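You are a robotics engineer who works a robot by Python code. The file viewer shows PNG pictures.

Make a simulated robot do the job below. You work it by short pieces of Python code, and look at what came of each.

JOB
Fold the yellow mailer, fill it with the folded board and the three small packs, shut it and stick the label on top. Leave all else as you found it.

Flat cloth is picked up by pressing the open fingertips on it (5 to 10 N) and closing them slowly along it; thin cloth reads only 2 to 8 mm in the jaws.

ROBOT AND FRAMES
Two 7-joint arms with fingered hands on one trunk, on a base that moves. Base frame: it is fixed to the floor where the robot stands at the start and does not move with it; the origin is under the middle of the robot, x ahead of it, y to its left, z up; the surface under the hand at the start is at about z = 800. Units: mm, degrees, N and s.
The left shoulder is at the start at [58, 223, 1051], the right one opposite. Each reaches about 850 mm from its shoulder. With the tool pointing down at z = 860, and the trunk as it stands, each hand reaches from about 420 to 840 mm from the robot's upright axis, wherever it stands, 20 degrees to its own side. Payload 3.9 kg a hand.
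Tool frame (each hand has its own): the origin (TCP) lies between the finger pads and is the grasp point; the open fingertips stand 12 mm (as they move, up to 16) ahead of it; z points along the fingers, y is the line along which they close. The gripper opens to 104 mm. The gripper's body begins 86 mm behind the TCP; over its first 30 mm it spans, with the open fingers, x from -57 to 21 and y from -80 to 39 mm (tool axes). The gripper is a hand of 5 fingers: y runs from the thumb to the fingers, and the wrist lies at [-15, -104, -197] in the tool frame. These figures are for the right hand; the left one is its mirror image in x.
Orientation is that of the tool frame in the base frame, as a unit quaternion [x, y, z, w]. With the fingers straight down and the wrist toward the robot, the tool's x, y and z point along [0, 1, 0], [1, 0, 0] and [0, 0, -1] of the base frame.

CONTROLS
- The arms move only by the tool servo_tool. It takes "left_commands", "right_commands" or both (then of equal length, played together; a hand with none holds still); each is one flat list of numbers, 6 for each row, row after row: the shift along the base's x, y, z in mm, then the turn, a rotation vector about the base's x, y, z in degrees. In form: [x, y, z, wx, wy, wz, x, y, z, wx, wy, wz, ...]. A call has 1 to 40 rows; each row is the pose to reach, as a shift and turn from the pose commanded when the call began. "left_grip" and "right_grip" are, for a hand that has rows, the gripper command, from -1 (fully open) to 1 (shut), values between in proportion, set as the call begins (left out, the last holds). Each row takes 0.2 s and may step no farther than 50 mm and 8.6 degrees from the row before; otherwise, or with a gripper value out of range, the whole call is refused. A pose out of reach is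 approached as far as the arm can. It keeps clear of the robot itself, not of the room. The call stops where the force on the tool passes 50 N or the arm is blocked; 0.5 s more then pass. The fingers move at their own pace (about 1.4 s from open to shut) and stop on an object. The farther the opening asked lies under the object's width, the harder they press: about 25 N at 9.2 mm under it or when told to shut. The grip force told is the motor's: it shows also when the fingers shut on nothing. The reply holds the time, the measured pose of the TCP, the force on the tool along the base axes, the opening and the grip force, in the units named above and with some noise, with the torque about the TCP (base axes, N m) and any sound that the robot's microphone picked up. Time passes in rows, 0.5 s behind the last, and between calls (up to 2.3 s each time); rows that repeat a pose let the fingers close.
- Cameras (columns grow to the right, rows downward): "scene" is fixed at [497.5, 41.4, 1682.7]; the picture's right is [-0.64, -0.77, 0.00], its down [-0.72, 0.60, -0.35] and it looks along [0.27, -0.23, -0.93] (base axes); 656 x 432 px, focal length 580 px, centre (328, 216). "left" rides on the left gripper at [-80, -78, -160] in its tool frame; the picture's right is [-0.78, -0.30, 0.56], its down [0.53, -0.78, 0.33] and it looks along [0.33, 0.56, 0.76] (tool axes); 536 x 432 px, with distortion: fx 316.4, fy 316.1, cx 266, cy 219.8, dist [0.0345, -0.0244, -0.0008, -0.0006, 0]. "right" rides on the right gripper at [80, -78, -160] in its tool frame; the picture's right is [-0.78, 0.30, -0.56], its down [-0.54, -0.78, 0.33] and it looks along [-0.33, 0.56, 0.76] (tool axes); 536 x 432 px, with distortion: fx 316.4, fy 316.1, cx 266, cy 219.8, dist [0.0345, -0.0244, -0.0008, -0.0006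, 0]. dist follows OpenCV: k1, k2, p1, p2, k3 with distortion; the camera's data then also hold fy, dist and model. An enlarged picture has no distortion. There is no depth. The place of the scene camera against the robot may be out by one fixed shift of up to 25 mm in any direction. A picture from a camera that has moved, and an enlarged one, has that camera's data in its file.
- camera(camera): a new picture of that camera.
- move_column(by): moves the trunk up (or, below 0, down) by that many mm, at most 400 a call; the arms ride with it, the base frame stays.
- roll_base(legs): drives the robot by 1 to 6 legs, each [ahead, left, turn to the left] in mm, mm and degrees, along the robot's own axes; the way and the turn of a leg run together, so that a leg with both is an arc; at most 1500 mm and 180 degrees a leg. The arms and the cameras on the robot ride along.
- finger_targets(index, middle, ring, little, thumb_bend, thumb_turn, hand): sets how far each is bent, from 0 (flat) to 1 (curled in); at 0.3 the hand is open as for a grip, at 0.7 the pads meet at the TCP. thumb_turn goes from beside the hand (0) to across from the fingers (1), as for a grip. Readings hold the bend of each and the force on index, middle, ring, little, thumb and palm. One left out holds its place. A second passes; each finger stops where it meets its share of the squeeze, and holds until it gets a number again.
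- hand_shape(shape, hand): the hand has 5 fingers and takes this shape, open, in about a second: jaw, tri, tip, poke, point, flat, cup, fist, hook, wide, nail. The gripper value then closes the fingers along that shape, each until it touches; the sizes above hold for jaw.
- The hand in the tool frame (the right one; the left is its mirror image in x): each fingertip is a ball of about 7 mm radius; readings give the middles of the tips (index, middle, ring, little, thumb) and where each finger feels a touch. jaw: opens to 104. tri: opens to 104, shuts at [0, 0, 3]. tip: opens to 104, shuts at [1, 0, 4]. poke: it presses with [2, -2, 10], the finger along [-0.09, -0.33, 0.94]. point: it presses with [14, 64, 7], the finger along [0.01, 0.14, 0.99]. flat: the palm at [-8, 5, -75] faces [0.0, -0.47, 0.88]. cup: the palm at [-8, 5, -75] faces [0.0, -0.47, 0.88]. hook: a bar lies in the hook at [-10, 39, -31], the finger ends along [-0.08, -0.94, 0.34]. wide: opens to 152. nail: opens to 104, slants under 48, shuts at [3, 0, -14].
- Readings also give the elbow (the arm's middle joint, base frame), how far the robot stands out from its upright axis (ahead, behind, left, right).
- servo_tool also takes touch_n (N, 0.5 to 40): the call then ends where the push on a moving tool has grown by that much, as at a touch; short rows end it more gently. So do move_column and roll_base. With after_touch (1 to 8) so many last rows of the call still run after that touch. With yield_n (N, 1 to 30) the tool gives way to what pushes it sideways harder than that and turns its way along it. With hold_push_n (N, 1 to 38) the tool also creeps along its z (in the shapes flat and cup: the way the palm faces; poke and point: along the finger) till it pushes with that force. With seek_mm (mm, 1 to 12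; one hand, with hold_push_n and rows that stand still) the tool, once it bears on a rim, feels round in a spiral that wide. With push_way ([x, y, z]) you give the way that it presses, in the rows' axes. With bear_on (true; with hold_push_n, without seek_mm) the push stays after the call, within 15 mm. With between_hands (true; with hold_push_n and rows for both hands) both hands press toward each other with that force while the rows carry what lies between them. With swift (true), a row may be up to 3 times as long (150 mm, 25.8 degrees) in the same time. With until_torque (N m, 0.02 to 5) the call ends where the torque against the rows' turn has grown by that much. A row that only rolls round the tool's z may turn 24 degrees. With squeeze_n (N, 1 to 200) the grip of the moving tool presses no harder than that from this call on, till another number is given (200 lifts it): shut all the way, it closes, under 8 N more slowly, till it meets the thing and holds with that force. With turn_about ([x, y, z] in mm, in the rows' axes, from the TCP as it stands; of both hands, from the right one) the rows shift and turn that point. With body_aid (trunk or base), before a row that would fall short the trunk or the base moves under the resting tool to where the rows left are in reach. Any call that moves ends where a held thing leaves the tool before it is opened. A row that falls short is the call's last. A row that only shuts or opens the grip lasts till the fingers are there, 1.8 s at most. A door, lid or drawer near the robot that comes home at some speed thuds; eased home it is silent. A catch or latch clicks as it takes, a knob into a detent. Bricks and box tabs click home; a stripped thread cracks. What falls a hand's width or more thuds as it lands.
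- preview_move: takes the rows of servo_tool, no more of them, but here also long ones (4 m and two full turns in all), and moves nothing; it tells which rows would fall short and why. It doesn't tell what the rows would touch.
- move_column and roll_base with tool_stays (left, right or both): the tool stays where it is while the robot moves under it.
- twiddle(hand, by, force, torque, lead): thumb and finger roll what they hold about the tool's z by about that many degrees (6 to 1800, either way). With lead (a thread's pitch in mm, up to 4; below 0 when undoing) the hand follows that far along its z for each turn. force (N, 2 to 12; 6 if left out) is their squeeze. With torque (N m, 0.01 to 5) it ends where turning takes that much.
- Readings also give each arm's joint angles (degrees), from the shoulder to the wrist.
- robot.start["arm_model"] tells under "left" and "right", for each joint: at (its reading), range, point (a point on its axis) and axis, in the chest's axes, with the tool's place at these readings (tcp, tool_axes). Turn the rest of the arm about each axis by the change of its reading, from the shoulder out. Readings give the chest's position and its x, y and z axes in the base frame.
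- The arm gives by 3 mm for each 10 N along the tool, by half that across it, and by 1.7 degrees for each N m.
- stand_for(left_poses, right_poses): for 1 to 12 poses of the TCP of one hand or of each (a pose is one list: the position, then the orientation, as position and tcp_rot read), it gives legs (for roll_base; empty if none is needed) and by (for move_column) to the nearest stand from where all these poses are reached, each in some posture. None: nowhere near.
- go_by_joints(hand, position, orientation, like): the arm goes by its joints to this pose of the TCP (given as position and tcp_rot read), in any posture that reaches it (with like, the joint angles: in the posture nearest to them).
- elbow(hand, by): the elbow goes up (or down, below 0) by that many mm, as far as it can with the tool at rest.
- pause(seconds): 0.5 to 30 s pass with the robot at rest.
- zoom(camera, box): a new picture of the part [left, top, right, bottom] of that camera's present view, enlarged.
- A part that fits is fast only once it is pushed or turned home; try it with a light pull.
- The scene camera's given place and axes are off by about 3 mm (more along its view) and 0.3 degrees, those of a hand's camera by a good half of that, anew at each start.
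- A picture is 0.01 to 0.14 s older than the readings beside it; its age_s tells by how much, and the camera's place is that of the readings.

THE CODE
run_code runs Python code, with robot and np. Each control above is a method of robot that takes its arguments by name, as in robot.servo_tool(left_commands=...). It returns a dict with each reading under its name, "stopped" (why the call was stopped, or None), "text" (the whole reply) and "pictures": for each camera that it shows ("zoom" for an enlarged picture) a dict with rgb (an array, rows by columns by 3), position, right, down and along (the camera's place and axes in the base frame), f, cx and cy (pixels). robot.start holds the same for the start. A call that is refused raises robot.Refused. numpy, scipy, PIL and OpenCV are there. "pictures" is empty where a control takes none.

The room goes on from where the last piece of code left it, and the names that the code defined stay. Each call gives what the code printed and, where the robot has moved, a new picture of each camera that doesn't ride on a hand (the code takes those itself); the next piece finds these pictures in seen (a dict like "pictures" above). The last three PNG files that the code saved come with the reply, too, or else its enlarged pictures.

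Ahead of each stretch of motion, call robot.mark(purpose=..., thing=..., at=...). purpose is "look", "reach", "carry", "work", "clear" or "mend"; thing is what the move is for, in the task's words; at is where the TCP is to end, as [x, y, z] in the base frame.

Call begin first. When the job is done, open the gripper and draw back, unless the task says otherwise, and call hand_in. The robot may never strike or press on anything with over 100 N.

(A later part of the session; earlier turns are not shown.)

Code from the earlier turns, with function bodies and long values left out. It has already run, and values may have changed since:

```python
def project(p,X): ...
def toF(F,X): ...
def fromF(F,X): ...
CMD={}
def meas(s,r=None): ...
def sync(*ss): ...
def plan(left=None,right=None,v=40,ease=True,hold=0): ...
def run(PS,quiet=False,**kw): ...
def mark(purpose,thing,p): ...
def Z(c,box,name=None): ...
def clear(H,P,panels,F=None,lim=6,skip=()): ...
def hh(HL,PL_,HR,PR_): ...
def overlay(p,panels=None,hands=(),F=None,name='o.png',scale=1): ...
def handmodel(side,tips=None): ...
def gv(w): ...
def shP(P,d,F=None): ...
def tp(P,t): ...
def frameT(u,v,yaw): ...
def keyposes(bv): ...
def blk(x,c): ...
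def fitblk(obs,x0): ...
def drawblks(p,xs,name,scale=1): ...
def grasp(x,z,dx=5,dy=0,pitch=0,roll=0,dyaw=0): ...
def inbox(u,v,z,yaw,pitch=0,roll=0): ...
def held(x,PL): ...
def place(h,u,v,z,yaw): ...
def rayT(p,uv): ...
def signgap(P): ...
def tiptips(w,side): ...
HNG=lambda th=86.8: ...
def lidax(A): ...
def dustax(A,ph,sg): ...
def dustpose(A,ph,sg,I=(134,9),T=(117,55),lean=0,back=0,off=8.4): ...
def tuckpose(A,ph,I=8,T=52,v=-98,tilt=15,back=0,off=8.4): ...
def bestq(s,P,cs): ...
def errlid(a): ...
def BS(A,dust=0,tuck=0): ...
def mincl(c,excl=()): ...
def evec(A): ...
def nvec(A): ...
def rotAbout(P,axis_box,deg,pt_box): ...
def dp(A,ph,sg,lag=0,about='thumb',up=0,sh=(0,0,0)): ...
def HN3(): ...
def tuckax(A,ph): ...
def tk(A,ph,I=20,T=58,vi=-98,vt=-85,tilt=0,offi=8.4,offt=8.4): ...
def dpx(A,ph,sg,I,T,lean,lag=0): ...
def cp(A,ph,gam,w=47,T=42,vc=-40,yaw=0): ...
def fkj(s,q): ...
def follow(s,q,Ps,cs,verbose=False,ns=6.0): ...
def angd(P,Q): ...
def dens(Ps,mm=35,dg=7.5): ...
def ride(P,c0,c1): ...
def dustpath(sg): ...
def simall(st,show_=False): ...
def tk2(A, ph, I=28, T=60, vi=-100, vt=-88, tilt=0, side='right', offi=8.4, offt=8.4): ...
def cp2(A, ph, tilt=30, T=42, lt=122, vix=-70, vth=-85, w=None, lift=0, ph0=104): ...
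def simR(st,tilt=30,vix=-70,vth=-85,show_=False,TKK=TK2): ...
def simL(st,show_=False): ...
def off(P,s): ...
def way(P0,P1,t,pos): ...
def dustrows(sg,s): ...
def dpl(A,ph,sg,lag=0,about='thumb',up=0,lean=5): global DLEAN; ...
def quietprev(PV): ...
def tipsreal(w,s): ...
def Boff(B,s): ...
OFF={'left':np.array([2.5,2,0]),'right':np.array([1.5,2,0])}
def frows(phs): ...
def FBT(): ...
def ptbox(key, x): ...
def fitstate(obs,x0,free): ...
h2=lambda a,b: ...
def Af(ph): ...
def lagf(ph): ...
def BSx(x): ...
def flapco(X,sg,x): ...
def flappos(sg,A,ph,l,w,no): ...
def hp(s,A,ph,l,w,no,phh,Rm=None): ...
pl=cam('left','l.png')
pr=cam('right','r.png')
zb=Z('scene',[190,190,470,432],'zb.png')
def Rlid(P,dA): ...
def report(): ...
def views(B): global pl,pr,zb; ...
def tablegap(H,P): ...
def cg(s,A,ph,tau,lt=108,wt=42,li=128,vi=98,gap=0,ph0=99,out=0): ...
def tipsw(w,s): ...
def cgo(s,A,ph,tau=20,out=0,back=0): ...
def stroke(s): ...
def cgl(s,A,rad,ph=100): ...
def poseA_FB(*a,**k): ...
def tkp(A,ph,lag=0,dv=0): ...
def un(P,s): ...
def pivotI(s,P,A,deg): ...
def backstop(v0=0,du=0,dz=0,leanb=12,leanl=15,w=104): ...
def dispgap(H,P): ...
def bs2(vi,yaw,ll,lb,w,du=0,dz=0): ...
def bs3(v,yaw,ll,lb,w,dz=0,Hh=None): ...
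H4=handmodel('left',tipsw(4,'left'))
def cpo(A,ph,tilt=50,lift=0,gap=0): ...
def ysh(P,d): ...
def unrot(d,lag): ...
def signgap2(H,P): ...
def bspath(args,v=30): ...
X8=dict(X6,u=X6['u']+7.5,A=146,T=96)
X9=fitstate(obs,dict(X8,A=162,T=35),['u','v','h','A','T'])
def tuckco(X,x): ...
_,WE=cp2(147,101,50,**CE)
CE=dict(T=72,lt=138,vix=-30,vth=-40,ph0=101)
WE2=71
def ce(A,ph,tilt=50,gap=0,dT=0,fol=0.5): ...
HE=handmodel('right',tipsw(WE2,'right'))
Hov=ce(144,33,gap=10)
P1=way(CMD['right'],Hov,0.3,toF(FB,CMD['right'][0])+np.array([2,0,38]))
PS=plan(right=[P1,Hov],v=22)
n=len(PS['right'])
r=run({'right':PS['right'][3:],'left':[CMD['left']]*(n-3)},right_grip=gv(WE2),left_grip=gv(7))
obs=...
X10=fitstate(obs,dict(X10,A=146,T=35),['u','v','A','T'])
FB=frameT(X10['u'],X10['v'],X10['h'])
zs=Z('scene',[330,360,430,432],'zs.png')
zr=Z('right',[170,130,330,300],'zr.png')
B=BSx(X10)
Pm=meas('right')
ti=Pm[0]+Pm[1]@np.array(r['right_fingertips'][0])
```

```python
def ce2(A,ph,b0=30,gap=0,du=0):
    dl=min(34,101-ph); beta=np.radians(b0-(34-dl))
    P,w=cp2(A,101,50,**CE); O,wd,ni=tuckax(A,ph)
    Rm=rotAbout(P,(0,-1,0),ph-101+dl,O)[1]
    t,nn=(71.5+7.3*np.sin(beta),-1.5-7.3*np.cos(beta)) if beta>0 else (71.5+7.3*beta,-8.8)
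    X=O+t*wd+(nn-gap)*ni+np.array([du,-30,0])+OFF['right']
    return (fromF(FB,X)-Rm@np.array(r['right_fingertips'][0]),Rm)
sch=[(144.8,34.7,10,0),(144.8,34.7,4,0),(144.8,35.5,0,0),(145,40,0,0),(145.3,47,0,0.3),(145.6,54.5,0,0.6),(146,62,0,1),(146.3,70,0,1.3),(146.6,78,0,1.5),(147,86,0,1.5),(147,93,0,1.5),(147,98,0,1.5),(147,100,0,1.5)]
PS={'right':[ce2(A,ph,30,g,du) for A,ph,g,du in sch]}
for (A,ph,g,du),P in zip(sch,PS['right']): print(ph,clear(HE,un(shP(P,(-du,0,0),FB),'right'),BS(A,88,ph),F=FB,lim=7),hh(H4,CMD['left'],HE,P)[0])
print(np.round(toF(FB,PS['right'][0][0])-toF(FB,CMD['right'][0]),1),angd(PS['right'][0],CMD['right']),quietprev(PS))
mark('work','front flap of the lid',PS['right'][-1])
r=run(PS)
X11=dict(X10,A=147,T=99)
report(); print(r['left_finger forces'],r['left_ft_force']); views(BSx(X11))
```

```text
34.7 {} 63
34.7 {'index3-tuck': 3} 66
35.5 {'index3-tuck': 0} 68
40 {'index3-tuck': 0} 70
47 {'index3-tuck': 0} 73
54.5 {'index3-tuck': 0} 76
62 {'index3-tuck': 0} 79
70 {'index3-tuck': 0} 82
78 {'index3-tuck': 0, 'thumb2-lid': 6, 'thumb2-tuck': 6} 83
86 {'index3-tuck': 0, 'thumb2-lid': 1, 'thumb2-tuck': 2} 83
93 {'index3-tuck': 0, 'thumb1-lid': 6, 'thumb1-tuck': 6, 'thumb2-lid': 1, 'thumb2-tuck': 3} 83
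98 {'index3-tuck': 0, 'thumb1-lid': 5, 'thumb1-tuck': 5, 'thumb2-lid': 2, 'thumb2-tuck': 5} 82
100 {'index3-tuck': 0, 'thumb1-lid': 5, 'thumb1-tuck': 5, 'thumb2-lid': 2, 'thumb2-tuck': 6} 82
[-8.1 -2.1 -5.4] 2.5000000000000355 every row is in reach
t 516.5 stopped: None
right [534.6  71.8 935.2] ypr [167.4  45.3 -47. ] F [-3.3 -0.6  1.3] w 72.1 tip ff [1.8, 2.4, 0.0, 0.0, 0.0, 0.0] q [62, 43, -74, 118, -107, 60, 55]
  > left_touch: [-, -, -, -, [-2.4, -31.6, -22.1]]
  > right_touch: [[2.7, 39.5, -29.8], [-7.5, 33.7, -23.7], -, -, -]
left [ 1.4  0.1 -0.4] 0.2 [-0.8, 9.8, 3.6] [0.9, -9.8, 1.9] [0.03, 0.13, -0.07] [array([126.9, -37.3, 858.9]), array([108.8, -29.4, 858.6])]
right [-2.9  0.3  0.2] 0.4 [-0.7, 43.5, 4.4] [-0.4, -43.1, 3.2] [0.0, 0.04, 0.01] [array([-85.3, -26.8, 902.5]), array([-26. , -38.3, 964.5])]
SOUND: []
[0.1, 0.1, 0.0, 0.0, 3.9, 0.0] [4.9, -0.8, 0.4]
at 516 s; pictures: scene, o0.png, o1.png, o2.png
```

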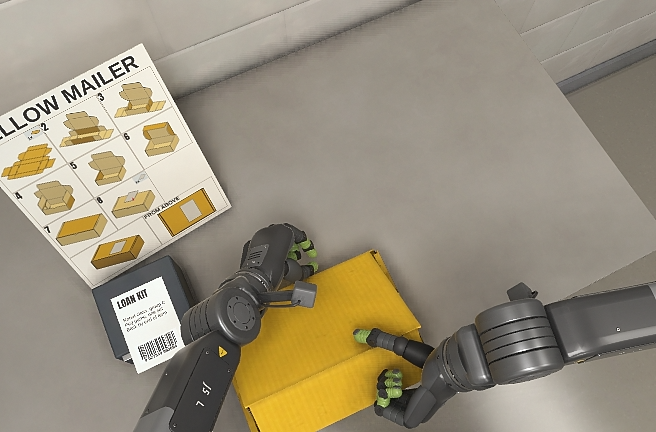

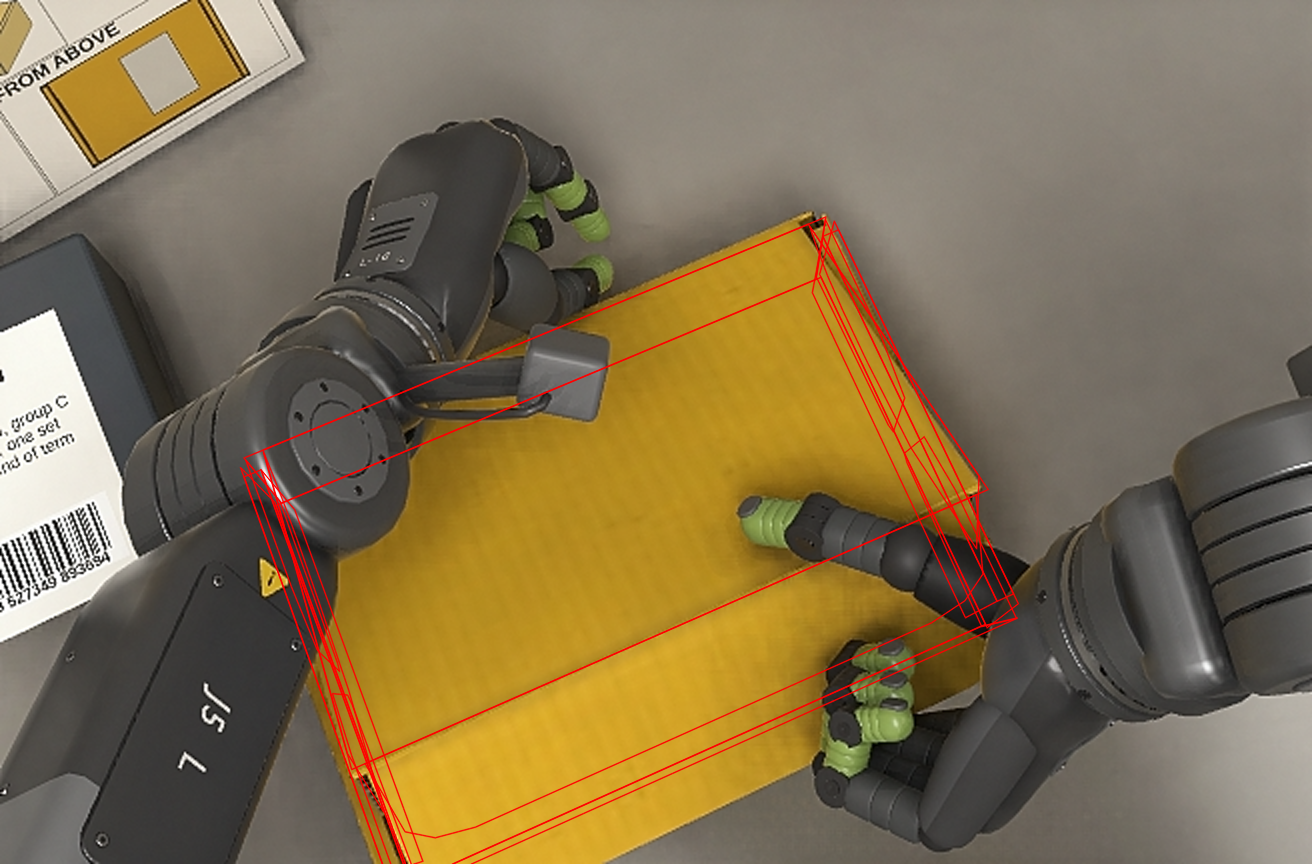

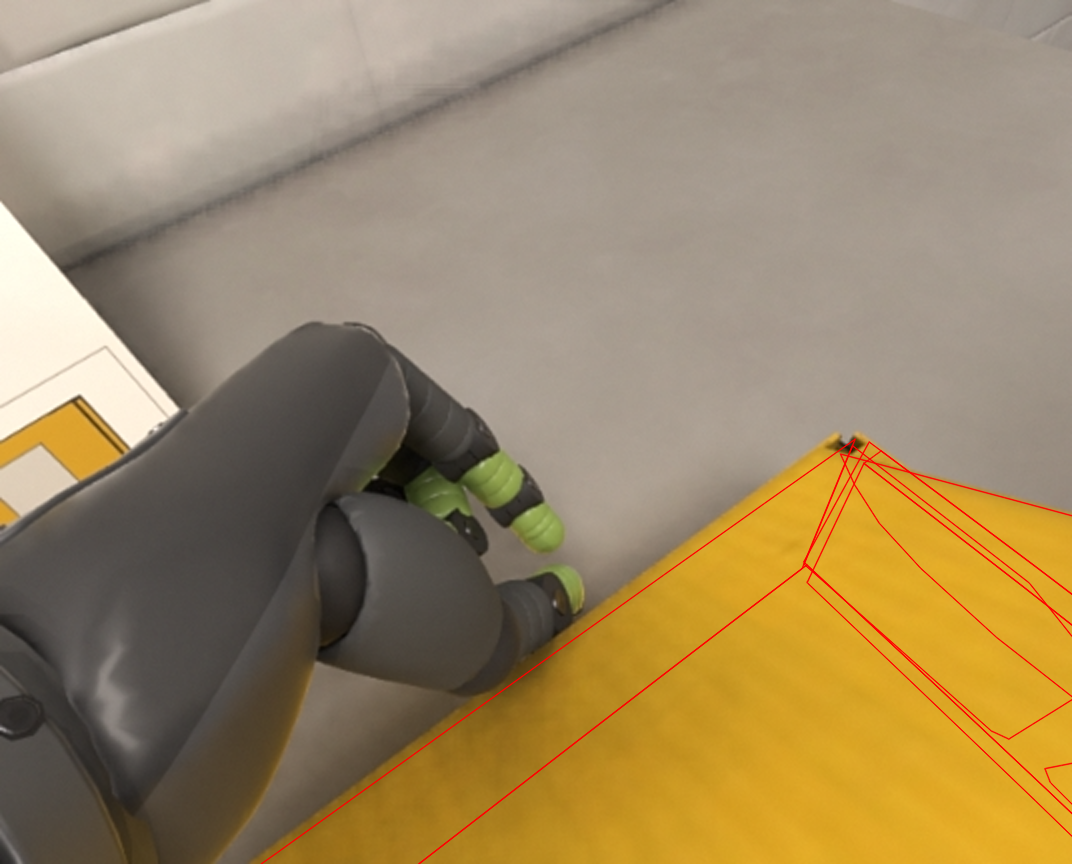

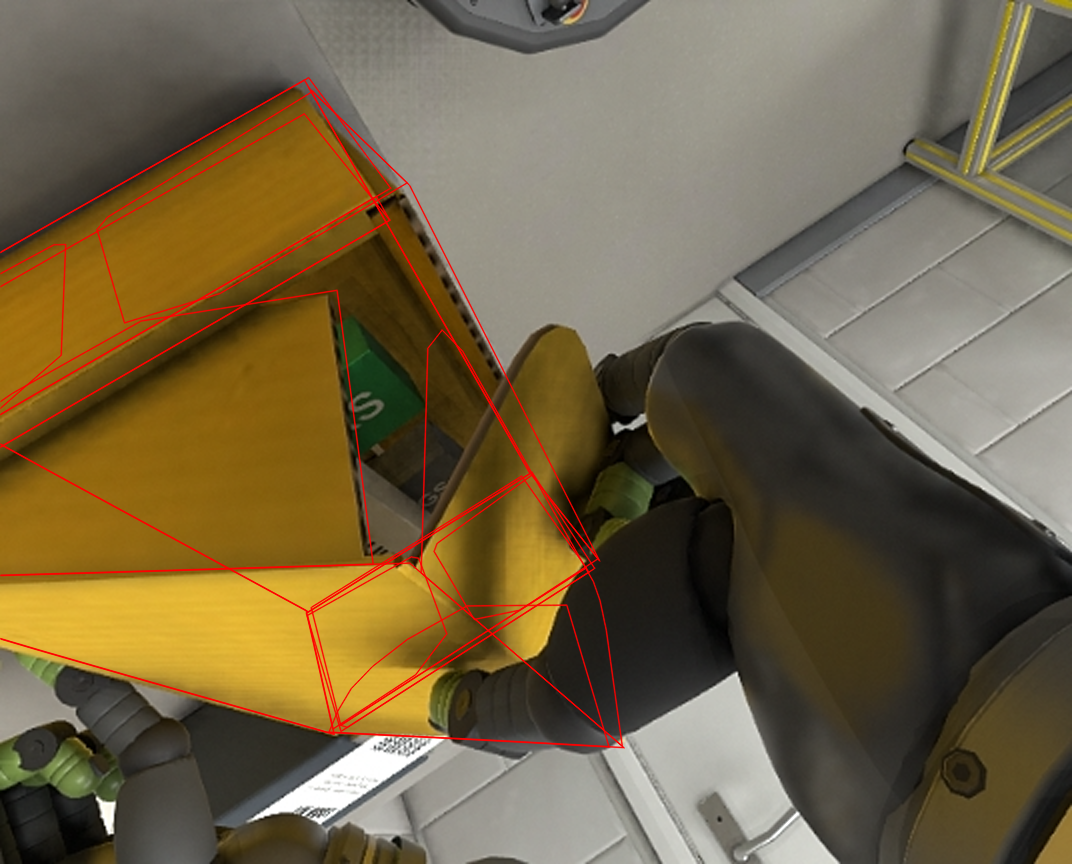

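```python
obs=[(zb,None,('lid',159,116.7),h2(349,777)),(zb,None,('lid',159,-116.7),h2(982,486)),(zb,None,('fix',(82,-128,880.5)),h2(826,215)),
     (pl,'left',('fix',(82,-128,880.5)),h2(861,433)),
     (pr,'right',('lid',159,-116.7),h2(392,562)),(pr,'right',('fix',(-87,-120,878)),h2(403,194)),(pr,'right',('tuck',71.5,-90),h2(578,333)),(pr,'right',('dust',-1,128,68),h2(329,295)),(pr,'right',('lid',0,116.7),h2(333,733))]
X11=fitstate(obs,dict(X11,A=147,T=72),['u','v','h','A','T']); print({k:round(float(v),1) for k,v in X11.items()})
FB=frameT(X11['u'],X11['v'],X11['h'])
Pm=meas('right')
print([tuckco(tp(Pm,t)-OFF['right'],X11) for t in (r['right_touch'][0],r['right_touch'][1],r['right_fingertips'][0])])
def edgept(A,ph): 
    O,wd,ni=tuckax(A,ph); return O+71.5*wd
HEr=handmodel('right',np.array(r['right_fingertips']))
E0=edgept(X11['A'],X11['T'])
print(clear(HEr,un(Pm,'right'),BSx(X11),F=FB,lim=9))
def crook(A,ph,rot=0,P0=None):
    P0=P0 or Pm
    return shP(rotAbout(P0,(0,-1,0),rot,E0+OFF['right']),edgept(A,ph)-E0,FB)
for A in (141,144):
  for rot in (0,8,16):
    P=crook(A,98,rot); print(A,rot,np.round(edgept(A,98)-E0),clear(HEr,un(P,'right'),BS(A,88,98),F=FB,lim=9),hh(H4,CMD['left'],HEr,P)[0])
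```

```text
[[1.7, 0.0], [0.6, -0.5], [0.4, 0.2], [-1.0, 1.1], [1.0, -0.1], [0.7, 2.5], [-0.1, 1.8], [-0.8, -0.7], [-1.0, -1.9]]
{'u': 594.3, 'v': 105.6, 'h': -1.6, 'A': 147.6, 'L': 88.0, 'R': 88.0, 'T': 70.8}
[array([ 71.7,   0.4, -52.8]), array([ 64.7,  -2.2, -41.9]), array([ 69.3,  24.7, -28.2])]
{'index1-tuck': 2, 'index2-tuck': 1, 'index3-tuck': 6, 'middle1-tuck': -7, 'middle2-tuck': -7, 'middle3-tuck': 1, 'ring1-tuck': 8, 'ring2-tuck': 8, 'thumb1-lid': 5, 'thumb1-tuck': 5, 'thumb2-lid': 2, 'thumb2-tuck': 5}
141 0 [30.  0. -2.] {'index1-tuck': 2, 'index2-tuck': 1, 'index3-tuck': 6, 'middle1-tuck': -10, 'middle2-tuck': -11, 'middle3-tuck': -9, 'ring1-tuck': -1, 'ring2-tuck': -1, 'ring3-tuck': 2, 'thenar-lid': -3, 'thenar-tuck': -3, 'thumb1-lid': 0, 'thumb1-tuck': 0, 'thumb2-lid': 3} 72
141 8 [30.  0. -2.] {'index1-tuck': 2, 'index2-tuck': 1, 'index3-tuck': 6, 'middle1-tuck': -9, 'middle2-tuck': -9, 'middle3-tuck': -7, 'ring1-tuck': 3, 'ring2-tuck': 3, 'ring3-tuck': 9, 'thenar-lid': 4, 'thenar-tuck': 4, 'thumb1-lid': 1, 'thumb1-tuck': 1, 'thumb2-lid': 5, 'thumb2-tuck': 9} 66
141 16 [30.  0. -2.] {'index1-tuck': 2, 'index2-tuck': 1, 'index3-tuck': 6, 'middle1-tuck': -7, 'middle2-tuck': -7, 'middle3-tuck': -2, 'ring1-tuck': 6, 'ring2-tuck': 6, 'thumb1-lid': 3, 'thumb1-tuck': 3, 'thumb2-lid': 5, 'thumb2-tuck': 5} 62
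144 0 [ 28.   0. -10.] {'index1-tuck': 2, 'index2-tuck': 1, 'index3-tuck': 6, 'middle1-tuck': -11, 'middle2-tuck': -11, 'middle3-tuck': -8, 'ring1-tuck': -2, 'ring2-tuck': -2, 'ring3-tuck': -1, 'thenar-lid': -4, 'thenar-tuck': -4, 'thumb1-lid': 0, 'thumb1-tuck': 0, 'thumb2-lid': 1} 80
144 8 [ 28.   0. -10.] {'index1-tuck': 2, 'index2-tuck': 1, 'index3-tuck': 6, 'middle1-tuck': -9, 'middle2-tuck': -10, 'middle3-tuck': -9, 'ring1-tuck': 1, 'ring2-tuck': 1, 'ring3-tuck': 6, 'thenar-lid': 1, 'thenar-tuck': 1, 'thumb1-lid': 0, 'thumb1-tuck': 0, 'thumb2-lid': 5} 74
144 16 [ 28.   0. -10.] {'index1-tuck': 2, 'index2-tuck': 1, 'index3-tuck': 6, 'middle1-tuck': -8, 'middle2-tuck': -8, 'middle3-tuck': -4, 'ring1-tuck': 5, 'ring2-tuck': 5, 'thumb1-lid': 2, 'thumb1-tuck': 2, 'thumb2-lid': 5, 'thumb2-tuck': 5} 70
at 516 s; pictures: none, as the robot has not moved
```

```python
P0=CMD['right']
PS={'right':[crook(X11['A']+t*(143-X11['A']),X11['T']+t*(97-X11['T']),17*t,P0) for t in (0.12,0.35,0.6,0.82,1)]}
print(quietprev(PS))
mark('work','front flap of the lid',PS['right'][-1])
r=run(PS,touch_n=8)
X12=dict(X11,A=143,T=97)
report(); print(r['left_finger forces'],r['left_ft_force']); views(BSx(X12))
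```

```text
every row is in reach
t 517.9 stopped: None
right [554.7  70.3 941.6] ypr [161.6  61.9 -54. ] F [-3.1  0.6  1. ] w 70.8 tip ff [2.5, 4.9, 0.0, 0.1, 0.0, 0.0] q [59, 44, -76, 122, -128, 56, 58]
  > left_touch: [-, -, -, -, [-3.0, -30.7, -21.0]]
  > right_touch: [[2.1, 38.4, -28.2], [-6.8, 32.4, -24.2], -, -, -]
left [ 1.8  0.6 -0.3] 0.2 [-0.8, 9.8, 3.6] [0.0, -12.1, 2.7] [0.06, 0.09, -0.1] [array([126.1, -40.3, 859. ]), array([105.6, -32.5, 858.3])]
right [-4.1 -0.6  0.2] 0.3 [0.4, 42.0, 4.4] [0.3, -42.9, 2.7] [0.05, 0.06, 0.0] [array([-54.2, -28.2, 903.2]), array([-17.2, -40.7, 978.6])]
SOUND: []
[0.1, 0.0, 0.0, 0.0, 4.7, 0.0] [4.6, -1.2, -0.1]
at 518 s; pictures: scene, o0.png, o1.png, o2.png
```

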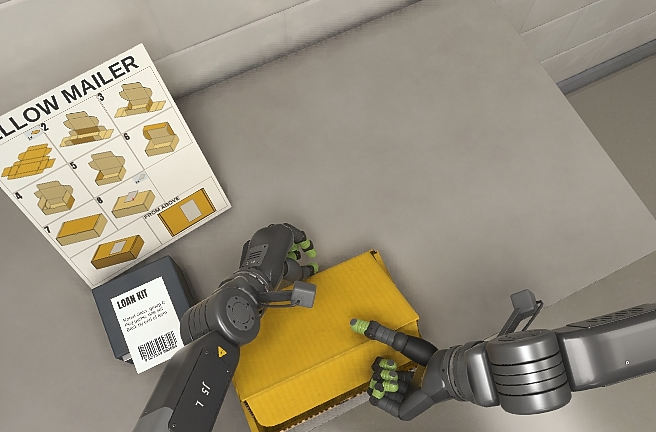

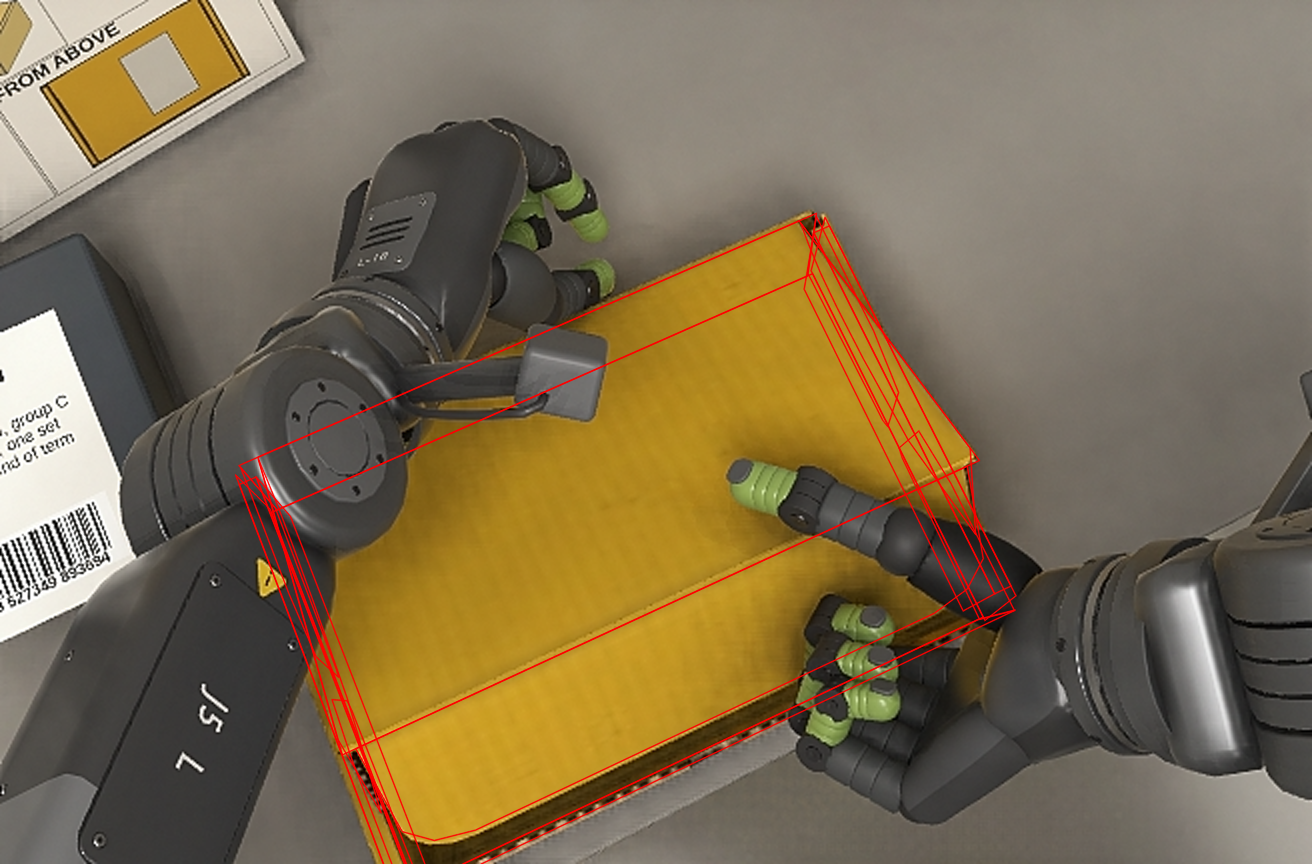

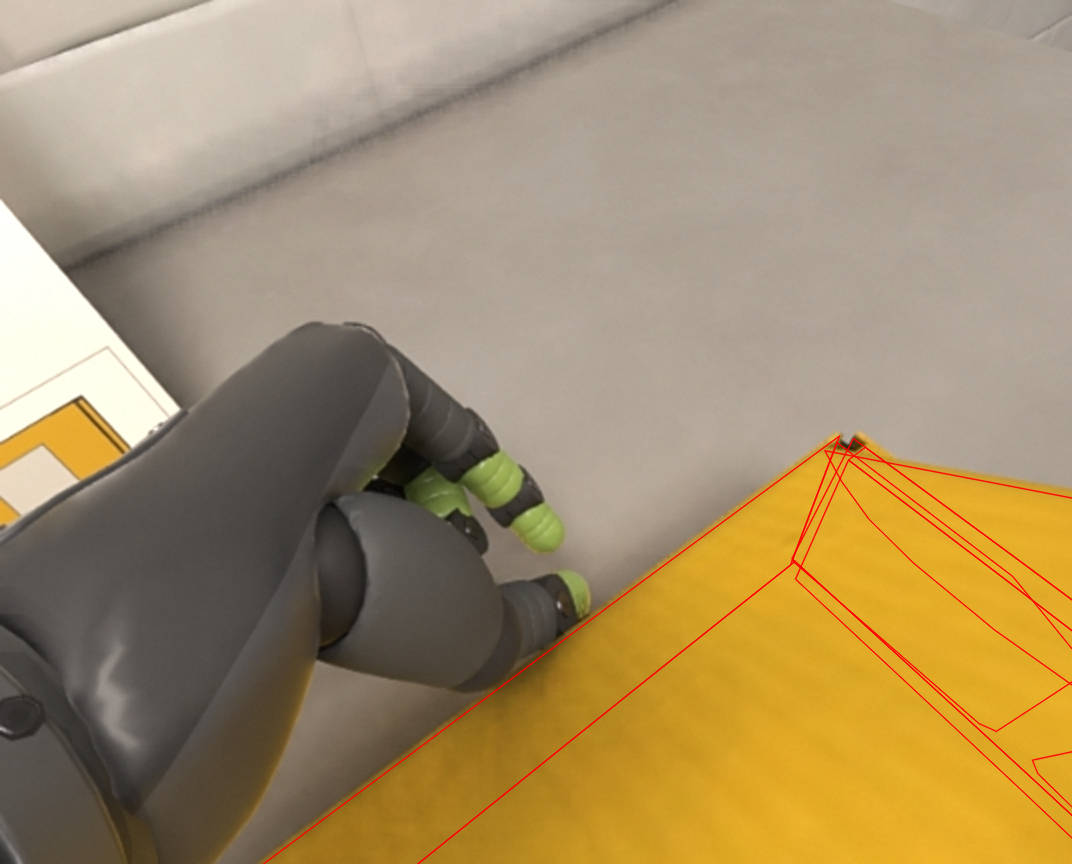

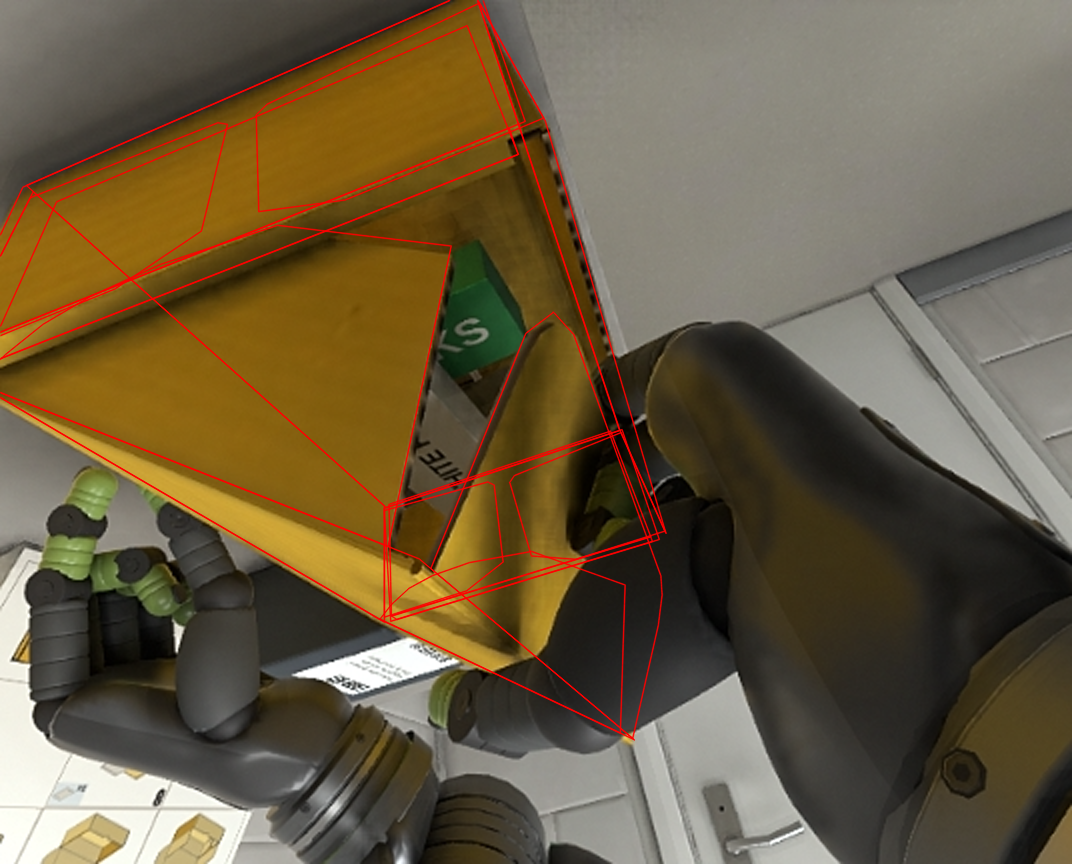

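```python
X12=dict(X11,A=142.6,T=96)
Rl=[crook(143,ph,rot,P0) for ph,rot in ((93,14),(86,9),(78,4),(70,-1),(63,-5),(59,-7))]
O,wd,ni=tuckax(143,59)
Rl+=[shP(Rl[-1],8*wd+1*ni,FB),shP(Rl[-1],20*wd-2*ni,FB),shP(Rl[-1],25*wd-10*ni,FB)]
for P in Rl[-4:]: print(clear(HEr,un(P,'right'),BS(143,88,59),F=FB,lim=12),hh(H4,CMD['left'],HEr,P)[0])
PS={'right':Rl}; print(quietprev(PS))
mark('clear','front flap of the lid',Rl[-1])
r=run(PS,right_grip=gv(76))
X13=dict(X12,A=143,T=59)
report(); print(r['left_finger forces']); views(BSx(X13))
```

```text
{'index1-tuck': -1, 'index2-tuck': -1, 'index3-tuck': 7, 'middle1-tuck': -7, 'middle2-tuck': -7, 'middle3-tuck': 5, 'ring1-tuck': 9, 'ring2-tuck': 9, 'thumb2-lid': 8, 'thumb2-tuck': 10} 67
{'index1-tuck': 5, 'index2-tuck': 7, 'index3-tuck': 11, 'middle1-tuck': -8, 'middle2-tuck': -8, 'middle3-tuck': 4, 'ring1-tuck': 8, 'ring2-tuck': 8, 'thumb1-lid': 8, 'thumb1-tuck': 8, 'thumb2-lid': 1, 'thumb2-tuck': 2} 74
{'middle1-tuck': 0, 'middle2-tuck': -2, 'middle3-tuck': 7, 'ring1-tuck': 11, 'ring2-tuck': 11, 'thumb1-lid': 11, 'thumb1-tuck': 10, 'thumb2-lid': -6, 'thumb2-tuck': -6} 82
{'middle1-tuck': 9, 'middle2-tuck': 8, 'thumb2-lid': 4, 'thumb2-tuck': 2} 84
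every row is in reach
t 520.4 stopped: None
right [507.7  74.4 957.6] ypr [168.3  38.7 -45.4] F [ 0.7  0.4 -0.6] w 78.5 tip ff [0.0, 0.0, 0.0, 0.0, 0.1, 0.0] q [65, 43, -73, 120, -98, 64, 59]
left [-0.9 -0.4 -1.6] 0.2 [-0.8, 9.8, 3.6] [0.0, -11.3, 4.0] [0.04, 0.01, 0.01] [array([123.4, -41.4, 857.7]), array([103.6, -34.5, 855.9])]
right [-1.5  2.2  0.4] 0.3 [-0.1, 45.3, 3.5] [-0.1, -46.1, 3.0] [-0.02, 0.01, -0.01] [array([-118.6,  -25. ,  927.4]), array([-48.7, -37.9, 984.8])]
SOUND: []
[0.0, 0.1, 0.0, 0.0, 0.1, 0.0]
at 520 s; pictures: scene, o0.png, o1.png, o2.png
```

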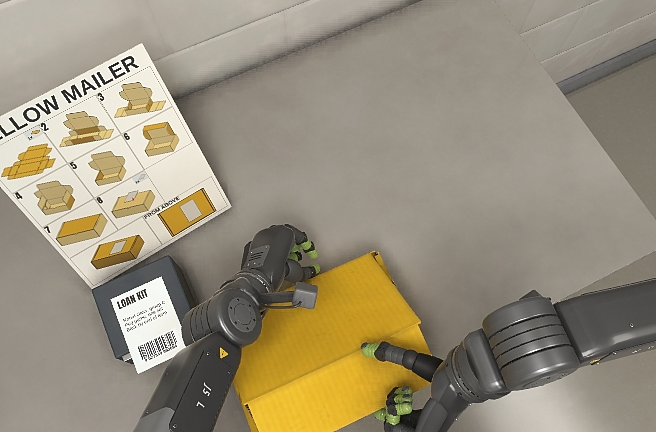

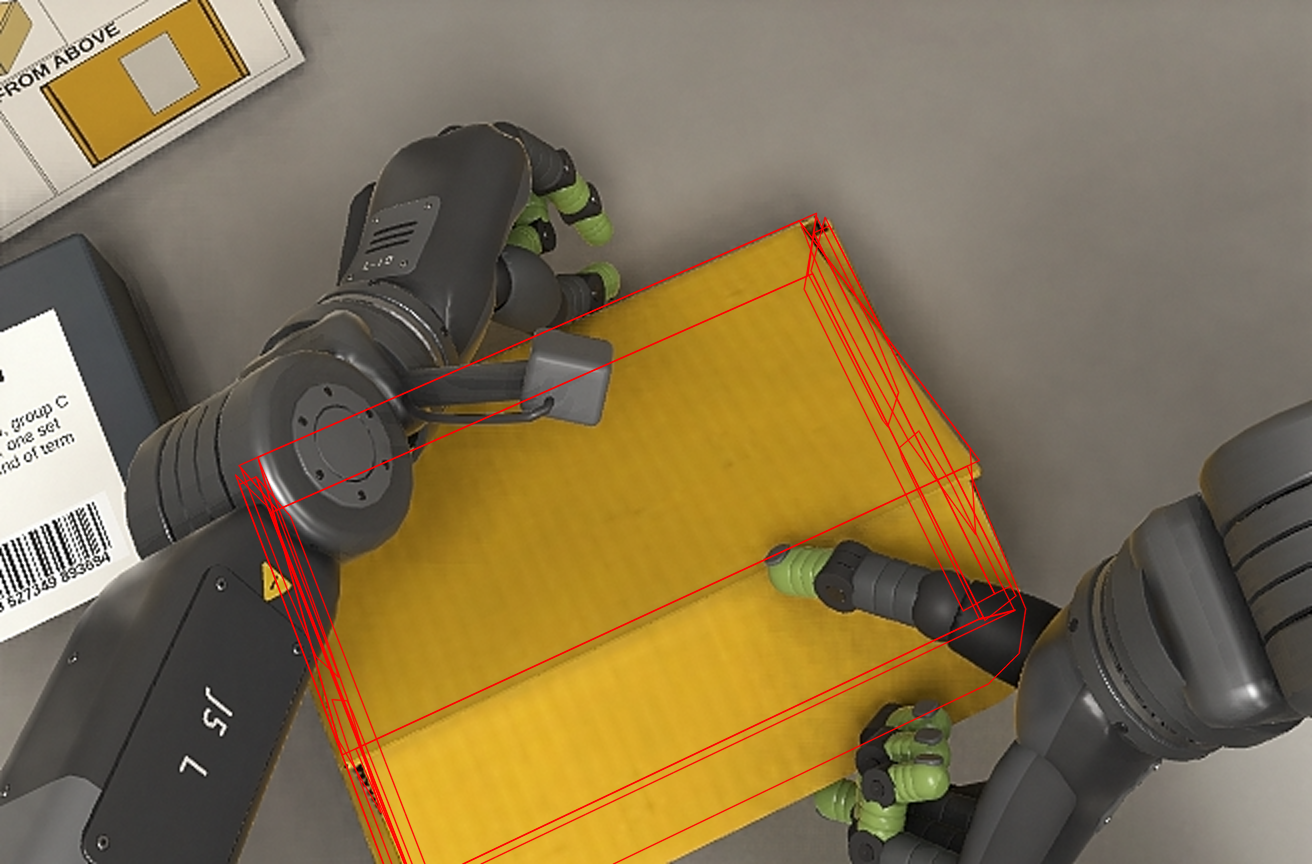

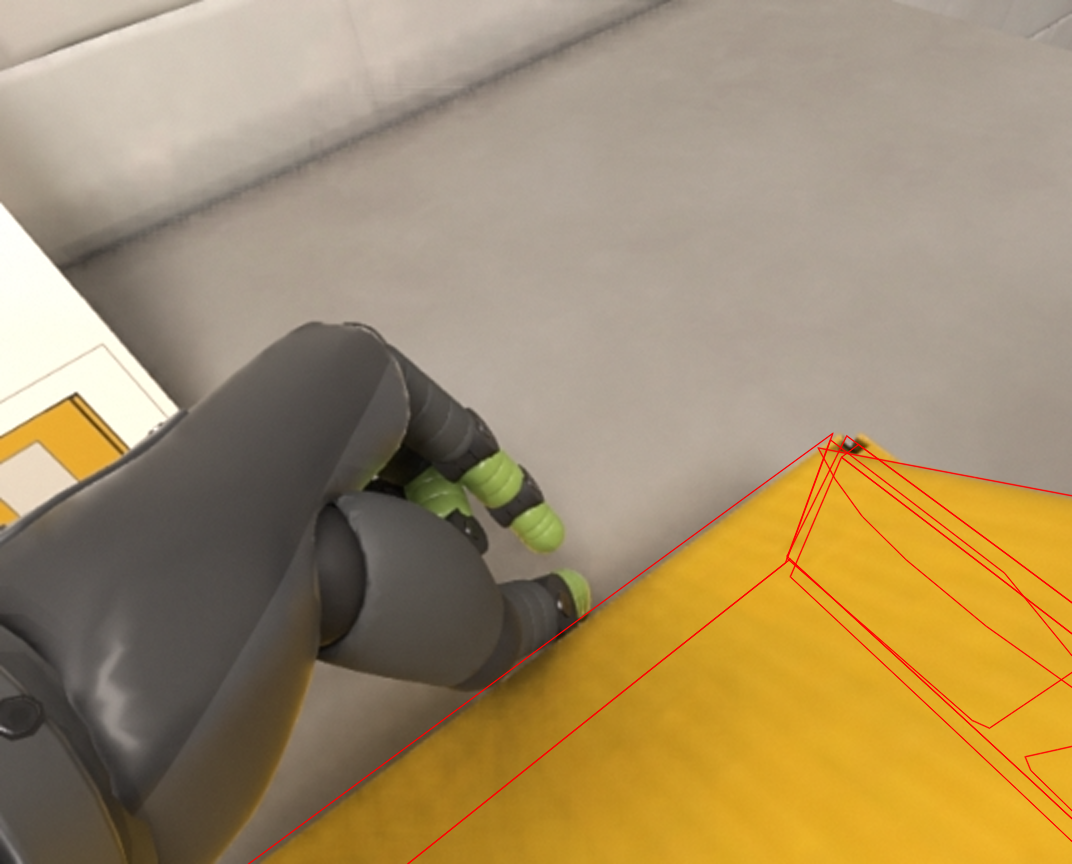

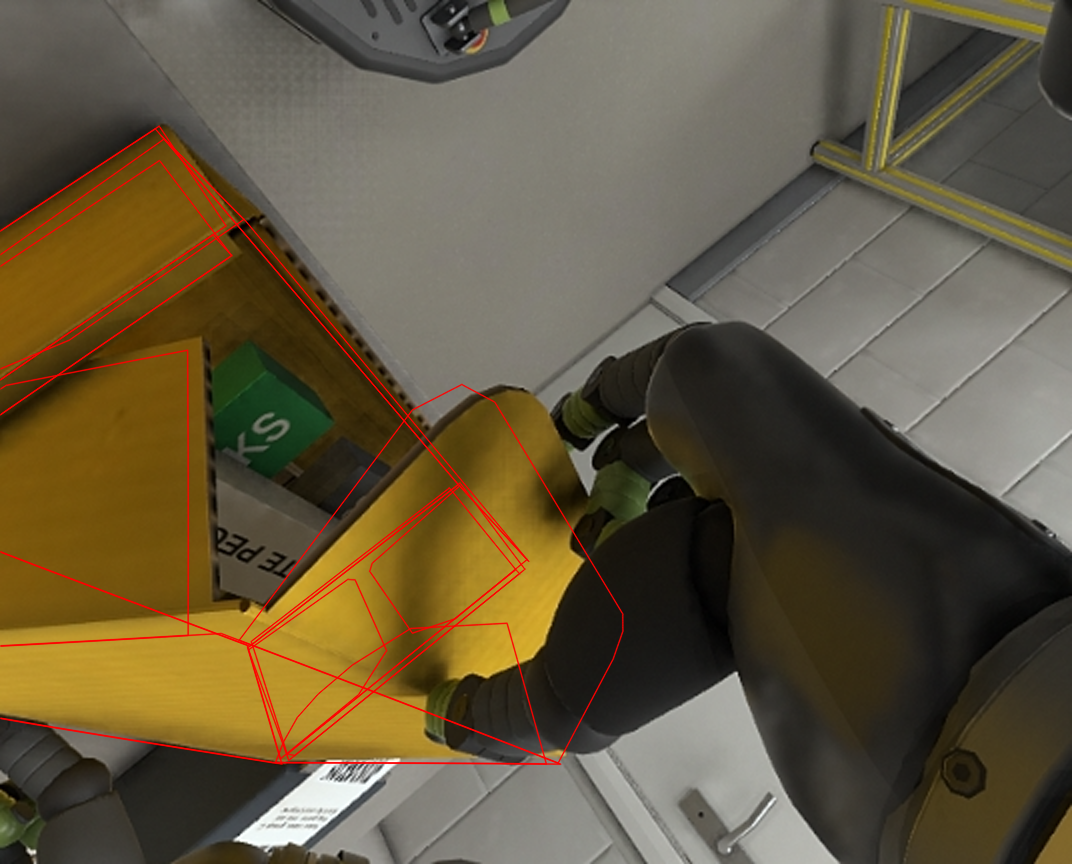

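```python
obs=[(zb,None,('lid',159,116.7),h2(345,768)),(zb,None,('lid',159,-116.7),h2(980,475)),(zb,None,('fix',(82,-128,880.5)),h2(831,219)),
     (pl,'left',('fix',(82,-128,880.5)),h2(865,434)),
     (pr,'right',('lid',159,-116.7),h2(244,606)),(pr,'right',('fix',(-87,-120,878)),h2(259,215)),(pr,'right',('tuck',71.5,-90),h2(542,402)),(pr,'right',('dust',-1,128,68),h2(205,338)),(pr,'right',('lid',0,116.7),h2(277,761))]
X13=fitstate(obs,dict(X13,A=145,T=50),['u','v','h','A','T']); print({k:round(float(v),1) for k,v in X13.items()})
FB=frameT(X13['u'],X13['v'],X13['h']); B=BSx(X13)
CQ=dict(T=53,lt=137,vix=-28,vth=-38,ph0=100)
_,WQ=cp2(147,100,50,**CQ); WQ+=2; print('open',WQ)
HQ=handmodel('right',tipsw(WQ,'right'))
def cq(A,ph,gap=0,du=0,fol=0.3):
    P,w=cp2(A,100,50,**CQ); O,wd,ni=tuckax(A,ph)
    Rm=rotAbout(P,(0,-1,0),fol*(ph-100),O)[1]
    t=53+7.3*np.radians((1-fol)*(100-ph))
    X=O+t*wd-(8.8+gap)*ni+np.array([du,-28,0])+OFF['right']
    return (fromF(FB,X)-Rm@tiptips(WQ,'right')[0],Rm)
O,wd,ni=tuckax(X13['A'],X13['T'])
Pre=cq(145,50,gap=11)
sync('right')
Q1=way(CMD['right'],Pre,0.3,toF(FB,CMD['right'][0])-36*ni+5*wd)
PSa=plan(right=[Q1,Pre],v=24)['right']
H78=handmodel('right',np.array(r['right_fingertips']))
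for i,P in enumerate(PSa): print(i,np.round(toF(FB,P[0])),clear(H78,un(P,'right'),B,F=FB,lim=9),clear(HQ,un(P,'right'),B,F=FB,lim=9))
sch=[(145,50,4,0),(145,52,0,0),(145.6,58,0,0.5),(146.3,66,0,1),(147,74,0,1.8),(147.5,82,0,2.6),(147.5,90,0,3.3),(147.5,96,0,3.8),(147.5,99,0,4)]
PSb=[cq(A,ph,g,du) for A,ph,g,du in sch]
for (A,ph,g,du),P in zip(sch,PSb): print(ph,clear(HQ,un(shP(P,(-du,0,0),FB),'right'),BS(A,88,ph),F=FB,lim=7),hh(H4,CMD['left'],HQ,P)[0])
print(quietprev({'right':PSa+PSb}))
```

```text
[[0.4, -0.5], [1.3, -0.3], [0.1, 1.6], [-1.1, 1.6], [-0.5, -0.1], [2.6, 3.8], [-0.1, 0.2], [-1.5, -0.5], [-0.8, -1.7]]
{'u': 591.3, 'v': 105.7, 'h': -1.8, 'A': 143.9, 'L': 88.0, 'R': 88.0, 'T': 48.7}
open 53.291292409399134
0 [-88. -34. 971.] {} {'index3-tuck': 2}
1 [-95. -34. 989.] {} {'index3-tuck': 4}
2 [-95. -34. 992.] {} {'index3-tuck': 8}
3 [-90. -34. 992.] {} {'index3-tuck': 8}
4 [-81. -33. 991.] {'index3-tuck': 8} {'index3-tuck': 8}
5 [-74. -33. 991.] {'index3-tuck': 7} {'index3-tuck': 7}
50 {'index3-tuck': 5} 71
52 {'index3-tuck': 1} 73
58 {'index3-tuck': 1} 76
66 {'index3-tuck': 1, 'thumb2-lid': 4, 'thumb2-tuck': 4} 79
74 {'index3-tuck': 1, 'thumb2-lid': 2, 'thumb2-tuck': 3} 81
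82 {'index3-tuck': 1, 'thumb2-lid': 1, 'thumb2-tuck': 5} 82
90 {'index3-tuck': 1, 'thumb2-lid': 1} 82
96 {'index3-tuck': 1, 'thumb2-lid': 2} 81
99 {'index3-tuck': 1, 'thumb2-lid': 2} 80
every row is in reach
at 520 s; pictures: scene
```

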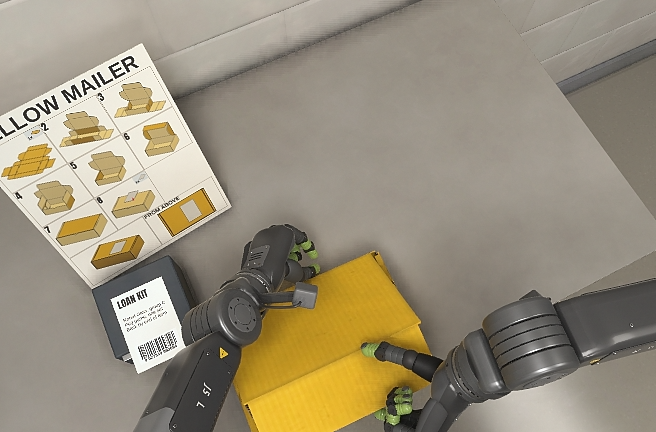

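```python
WQ=56; HQ=handmodel('right',tipsw(WQ,'right'))
Pre=cq(144,49,gap=9)
Q1=way(CMD['right'],Pre,0.3,toF(FB,CMD['right'][0])-40*ni+4*wd)
PSa=plan(right=[Q1,Pre],v=24)['right']
sch=[(144,49,3,0),(144.3,52,0,0),(145,58,0,0.7),(145.8,66,0,1.5),(146.5,74,0,2.5),(147,82,0,3.5),(147,90,0,4.4),(147,95,0,5),(147,98,0,5)]
PSb=[cq(A,ph,g,du) for A,ph,g,du in sch]
for i,P in enumerate(PSa): print(i,clear(HQ,un(P,'right'),B,F=FB,lim=7))
mark('work','front flap of the lid',PSb[-1])
r=run({'right':PSa[:2]},quiet=True)
r=run({'right':PSa[2:]+PSb},right_grip=gv(WQ))
FB=frameT(X13['u']+3,X13['v'],X13['h'])
X14=dict(X13,u=X13['u']+3,A=147,T=98)
report(); print(r['left_finger forces'],r['left_ft_force']); views(BSx(X14))
```

```text
0 {'index3-tuck': 1}
1 {'index3-tuck': 7}
2 {}
3 {}
4 {}
5 {}
t 524.3 stopped: None
right [543.2  72.9 945.1] ypr [167.2  36.9 -46.9] F [-3.2  0.5  1.3] w 59.5 tip ff [3.6, 0.0, 0.0, 0.0, 0.1, 0.0] q [64, 42, -72, 112, -94, 62, 51]
  > left_touch: [-, -, -, -, [-2.0, -31.1, -21.7]]
  > right_touch: [[3.0, 37.9, 11.8], -, -, -, -]
left [-0.4  0.4 -0.9] 0.3 [-0.8, 9.8, 3.6] [0.5, -10.4, 3.1] [0.0, 0.0, -0.02] [array([124.1, -40.2, 858.4]), array([105.3, -32.8, 857.2])]
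right [-0.5 -1.1 -1. ] 0.3 [0.3, 35.7, 4.8] [-0.6, -35.8, 2.5] [0.04, 0.12, 0.07] [array([-75.4, -26.1, 920.8]), array([-20.8, -37.7, 965.6])]
SOUND: []
[0.1, 0.0, 0.0, 0.1, 1.7, 0.1] [0.6, -0.4, 0.5]
at 524 s; pictures: scene, o0.png, o1.png, o2.png
```

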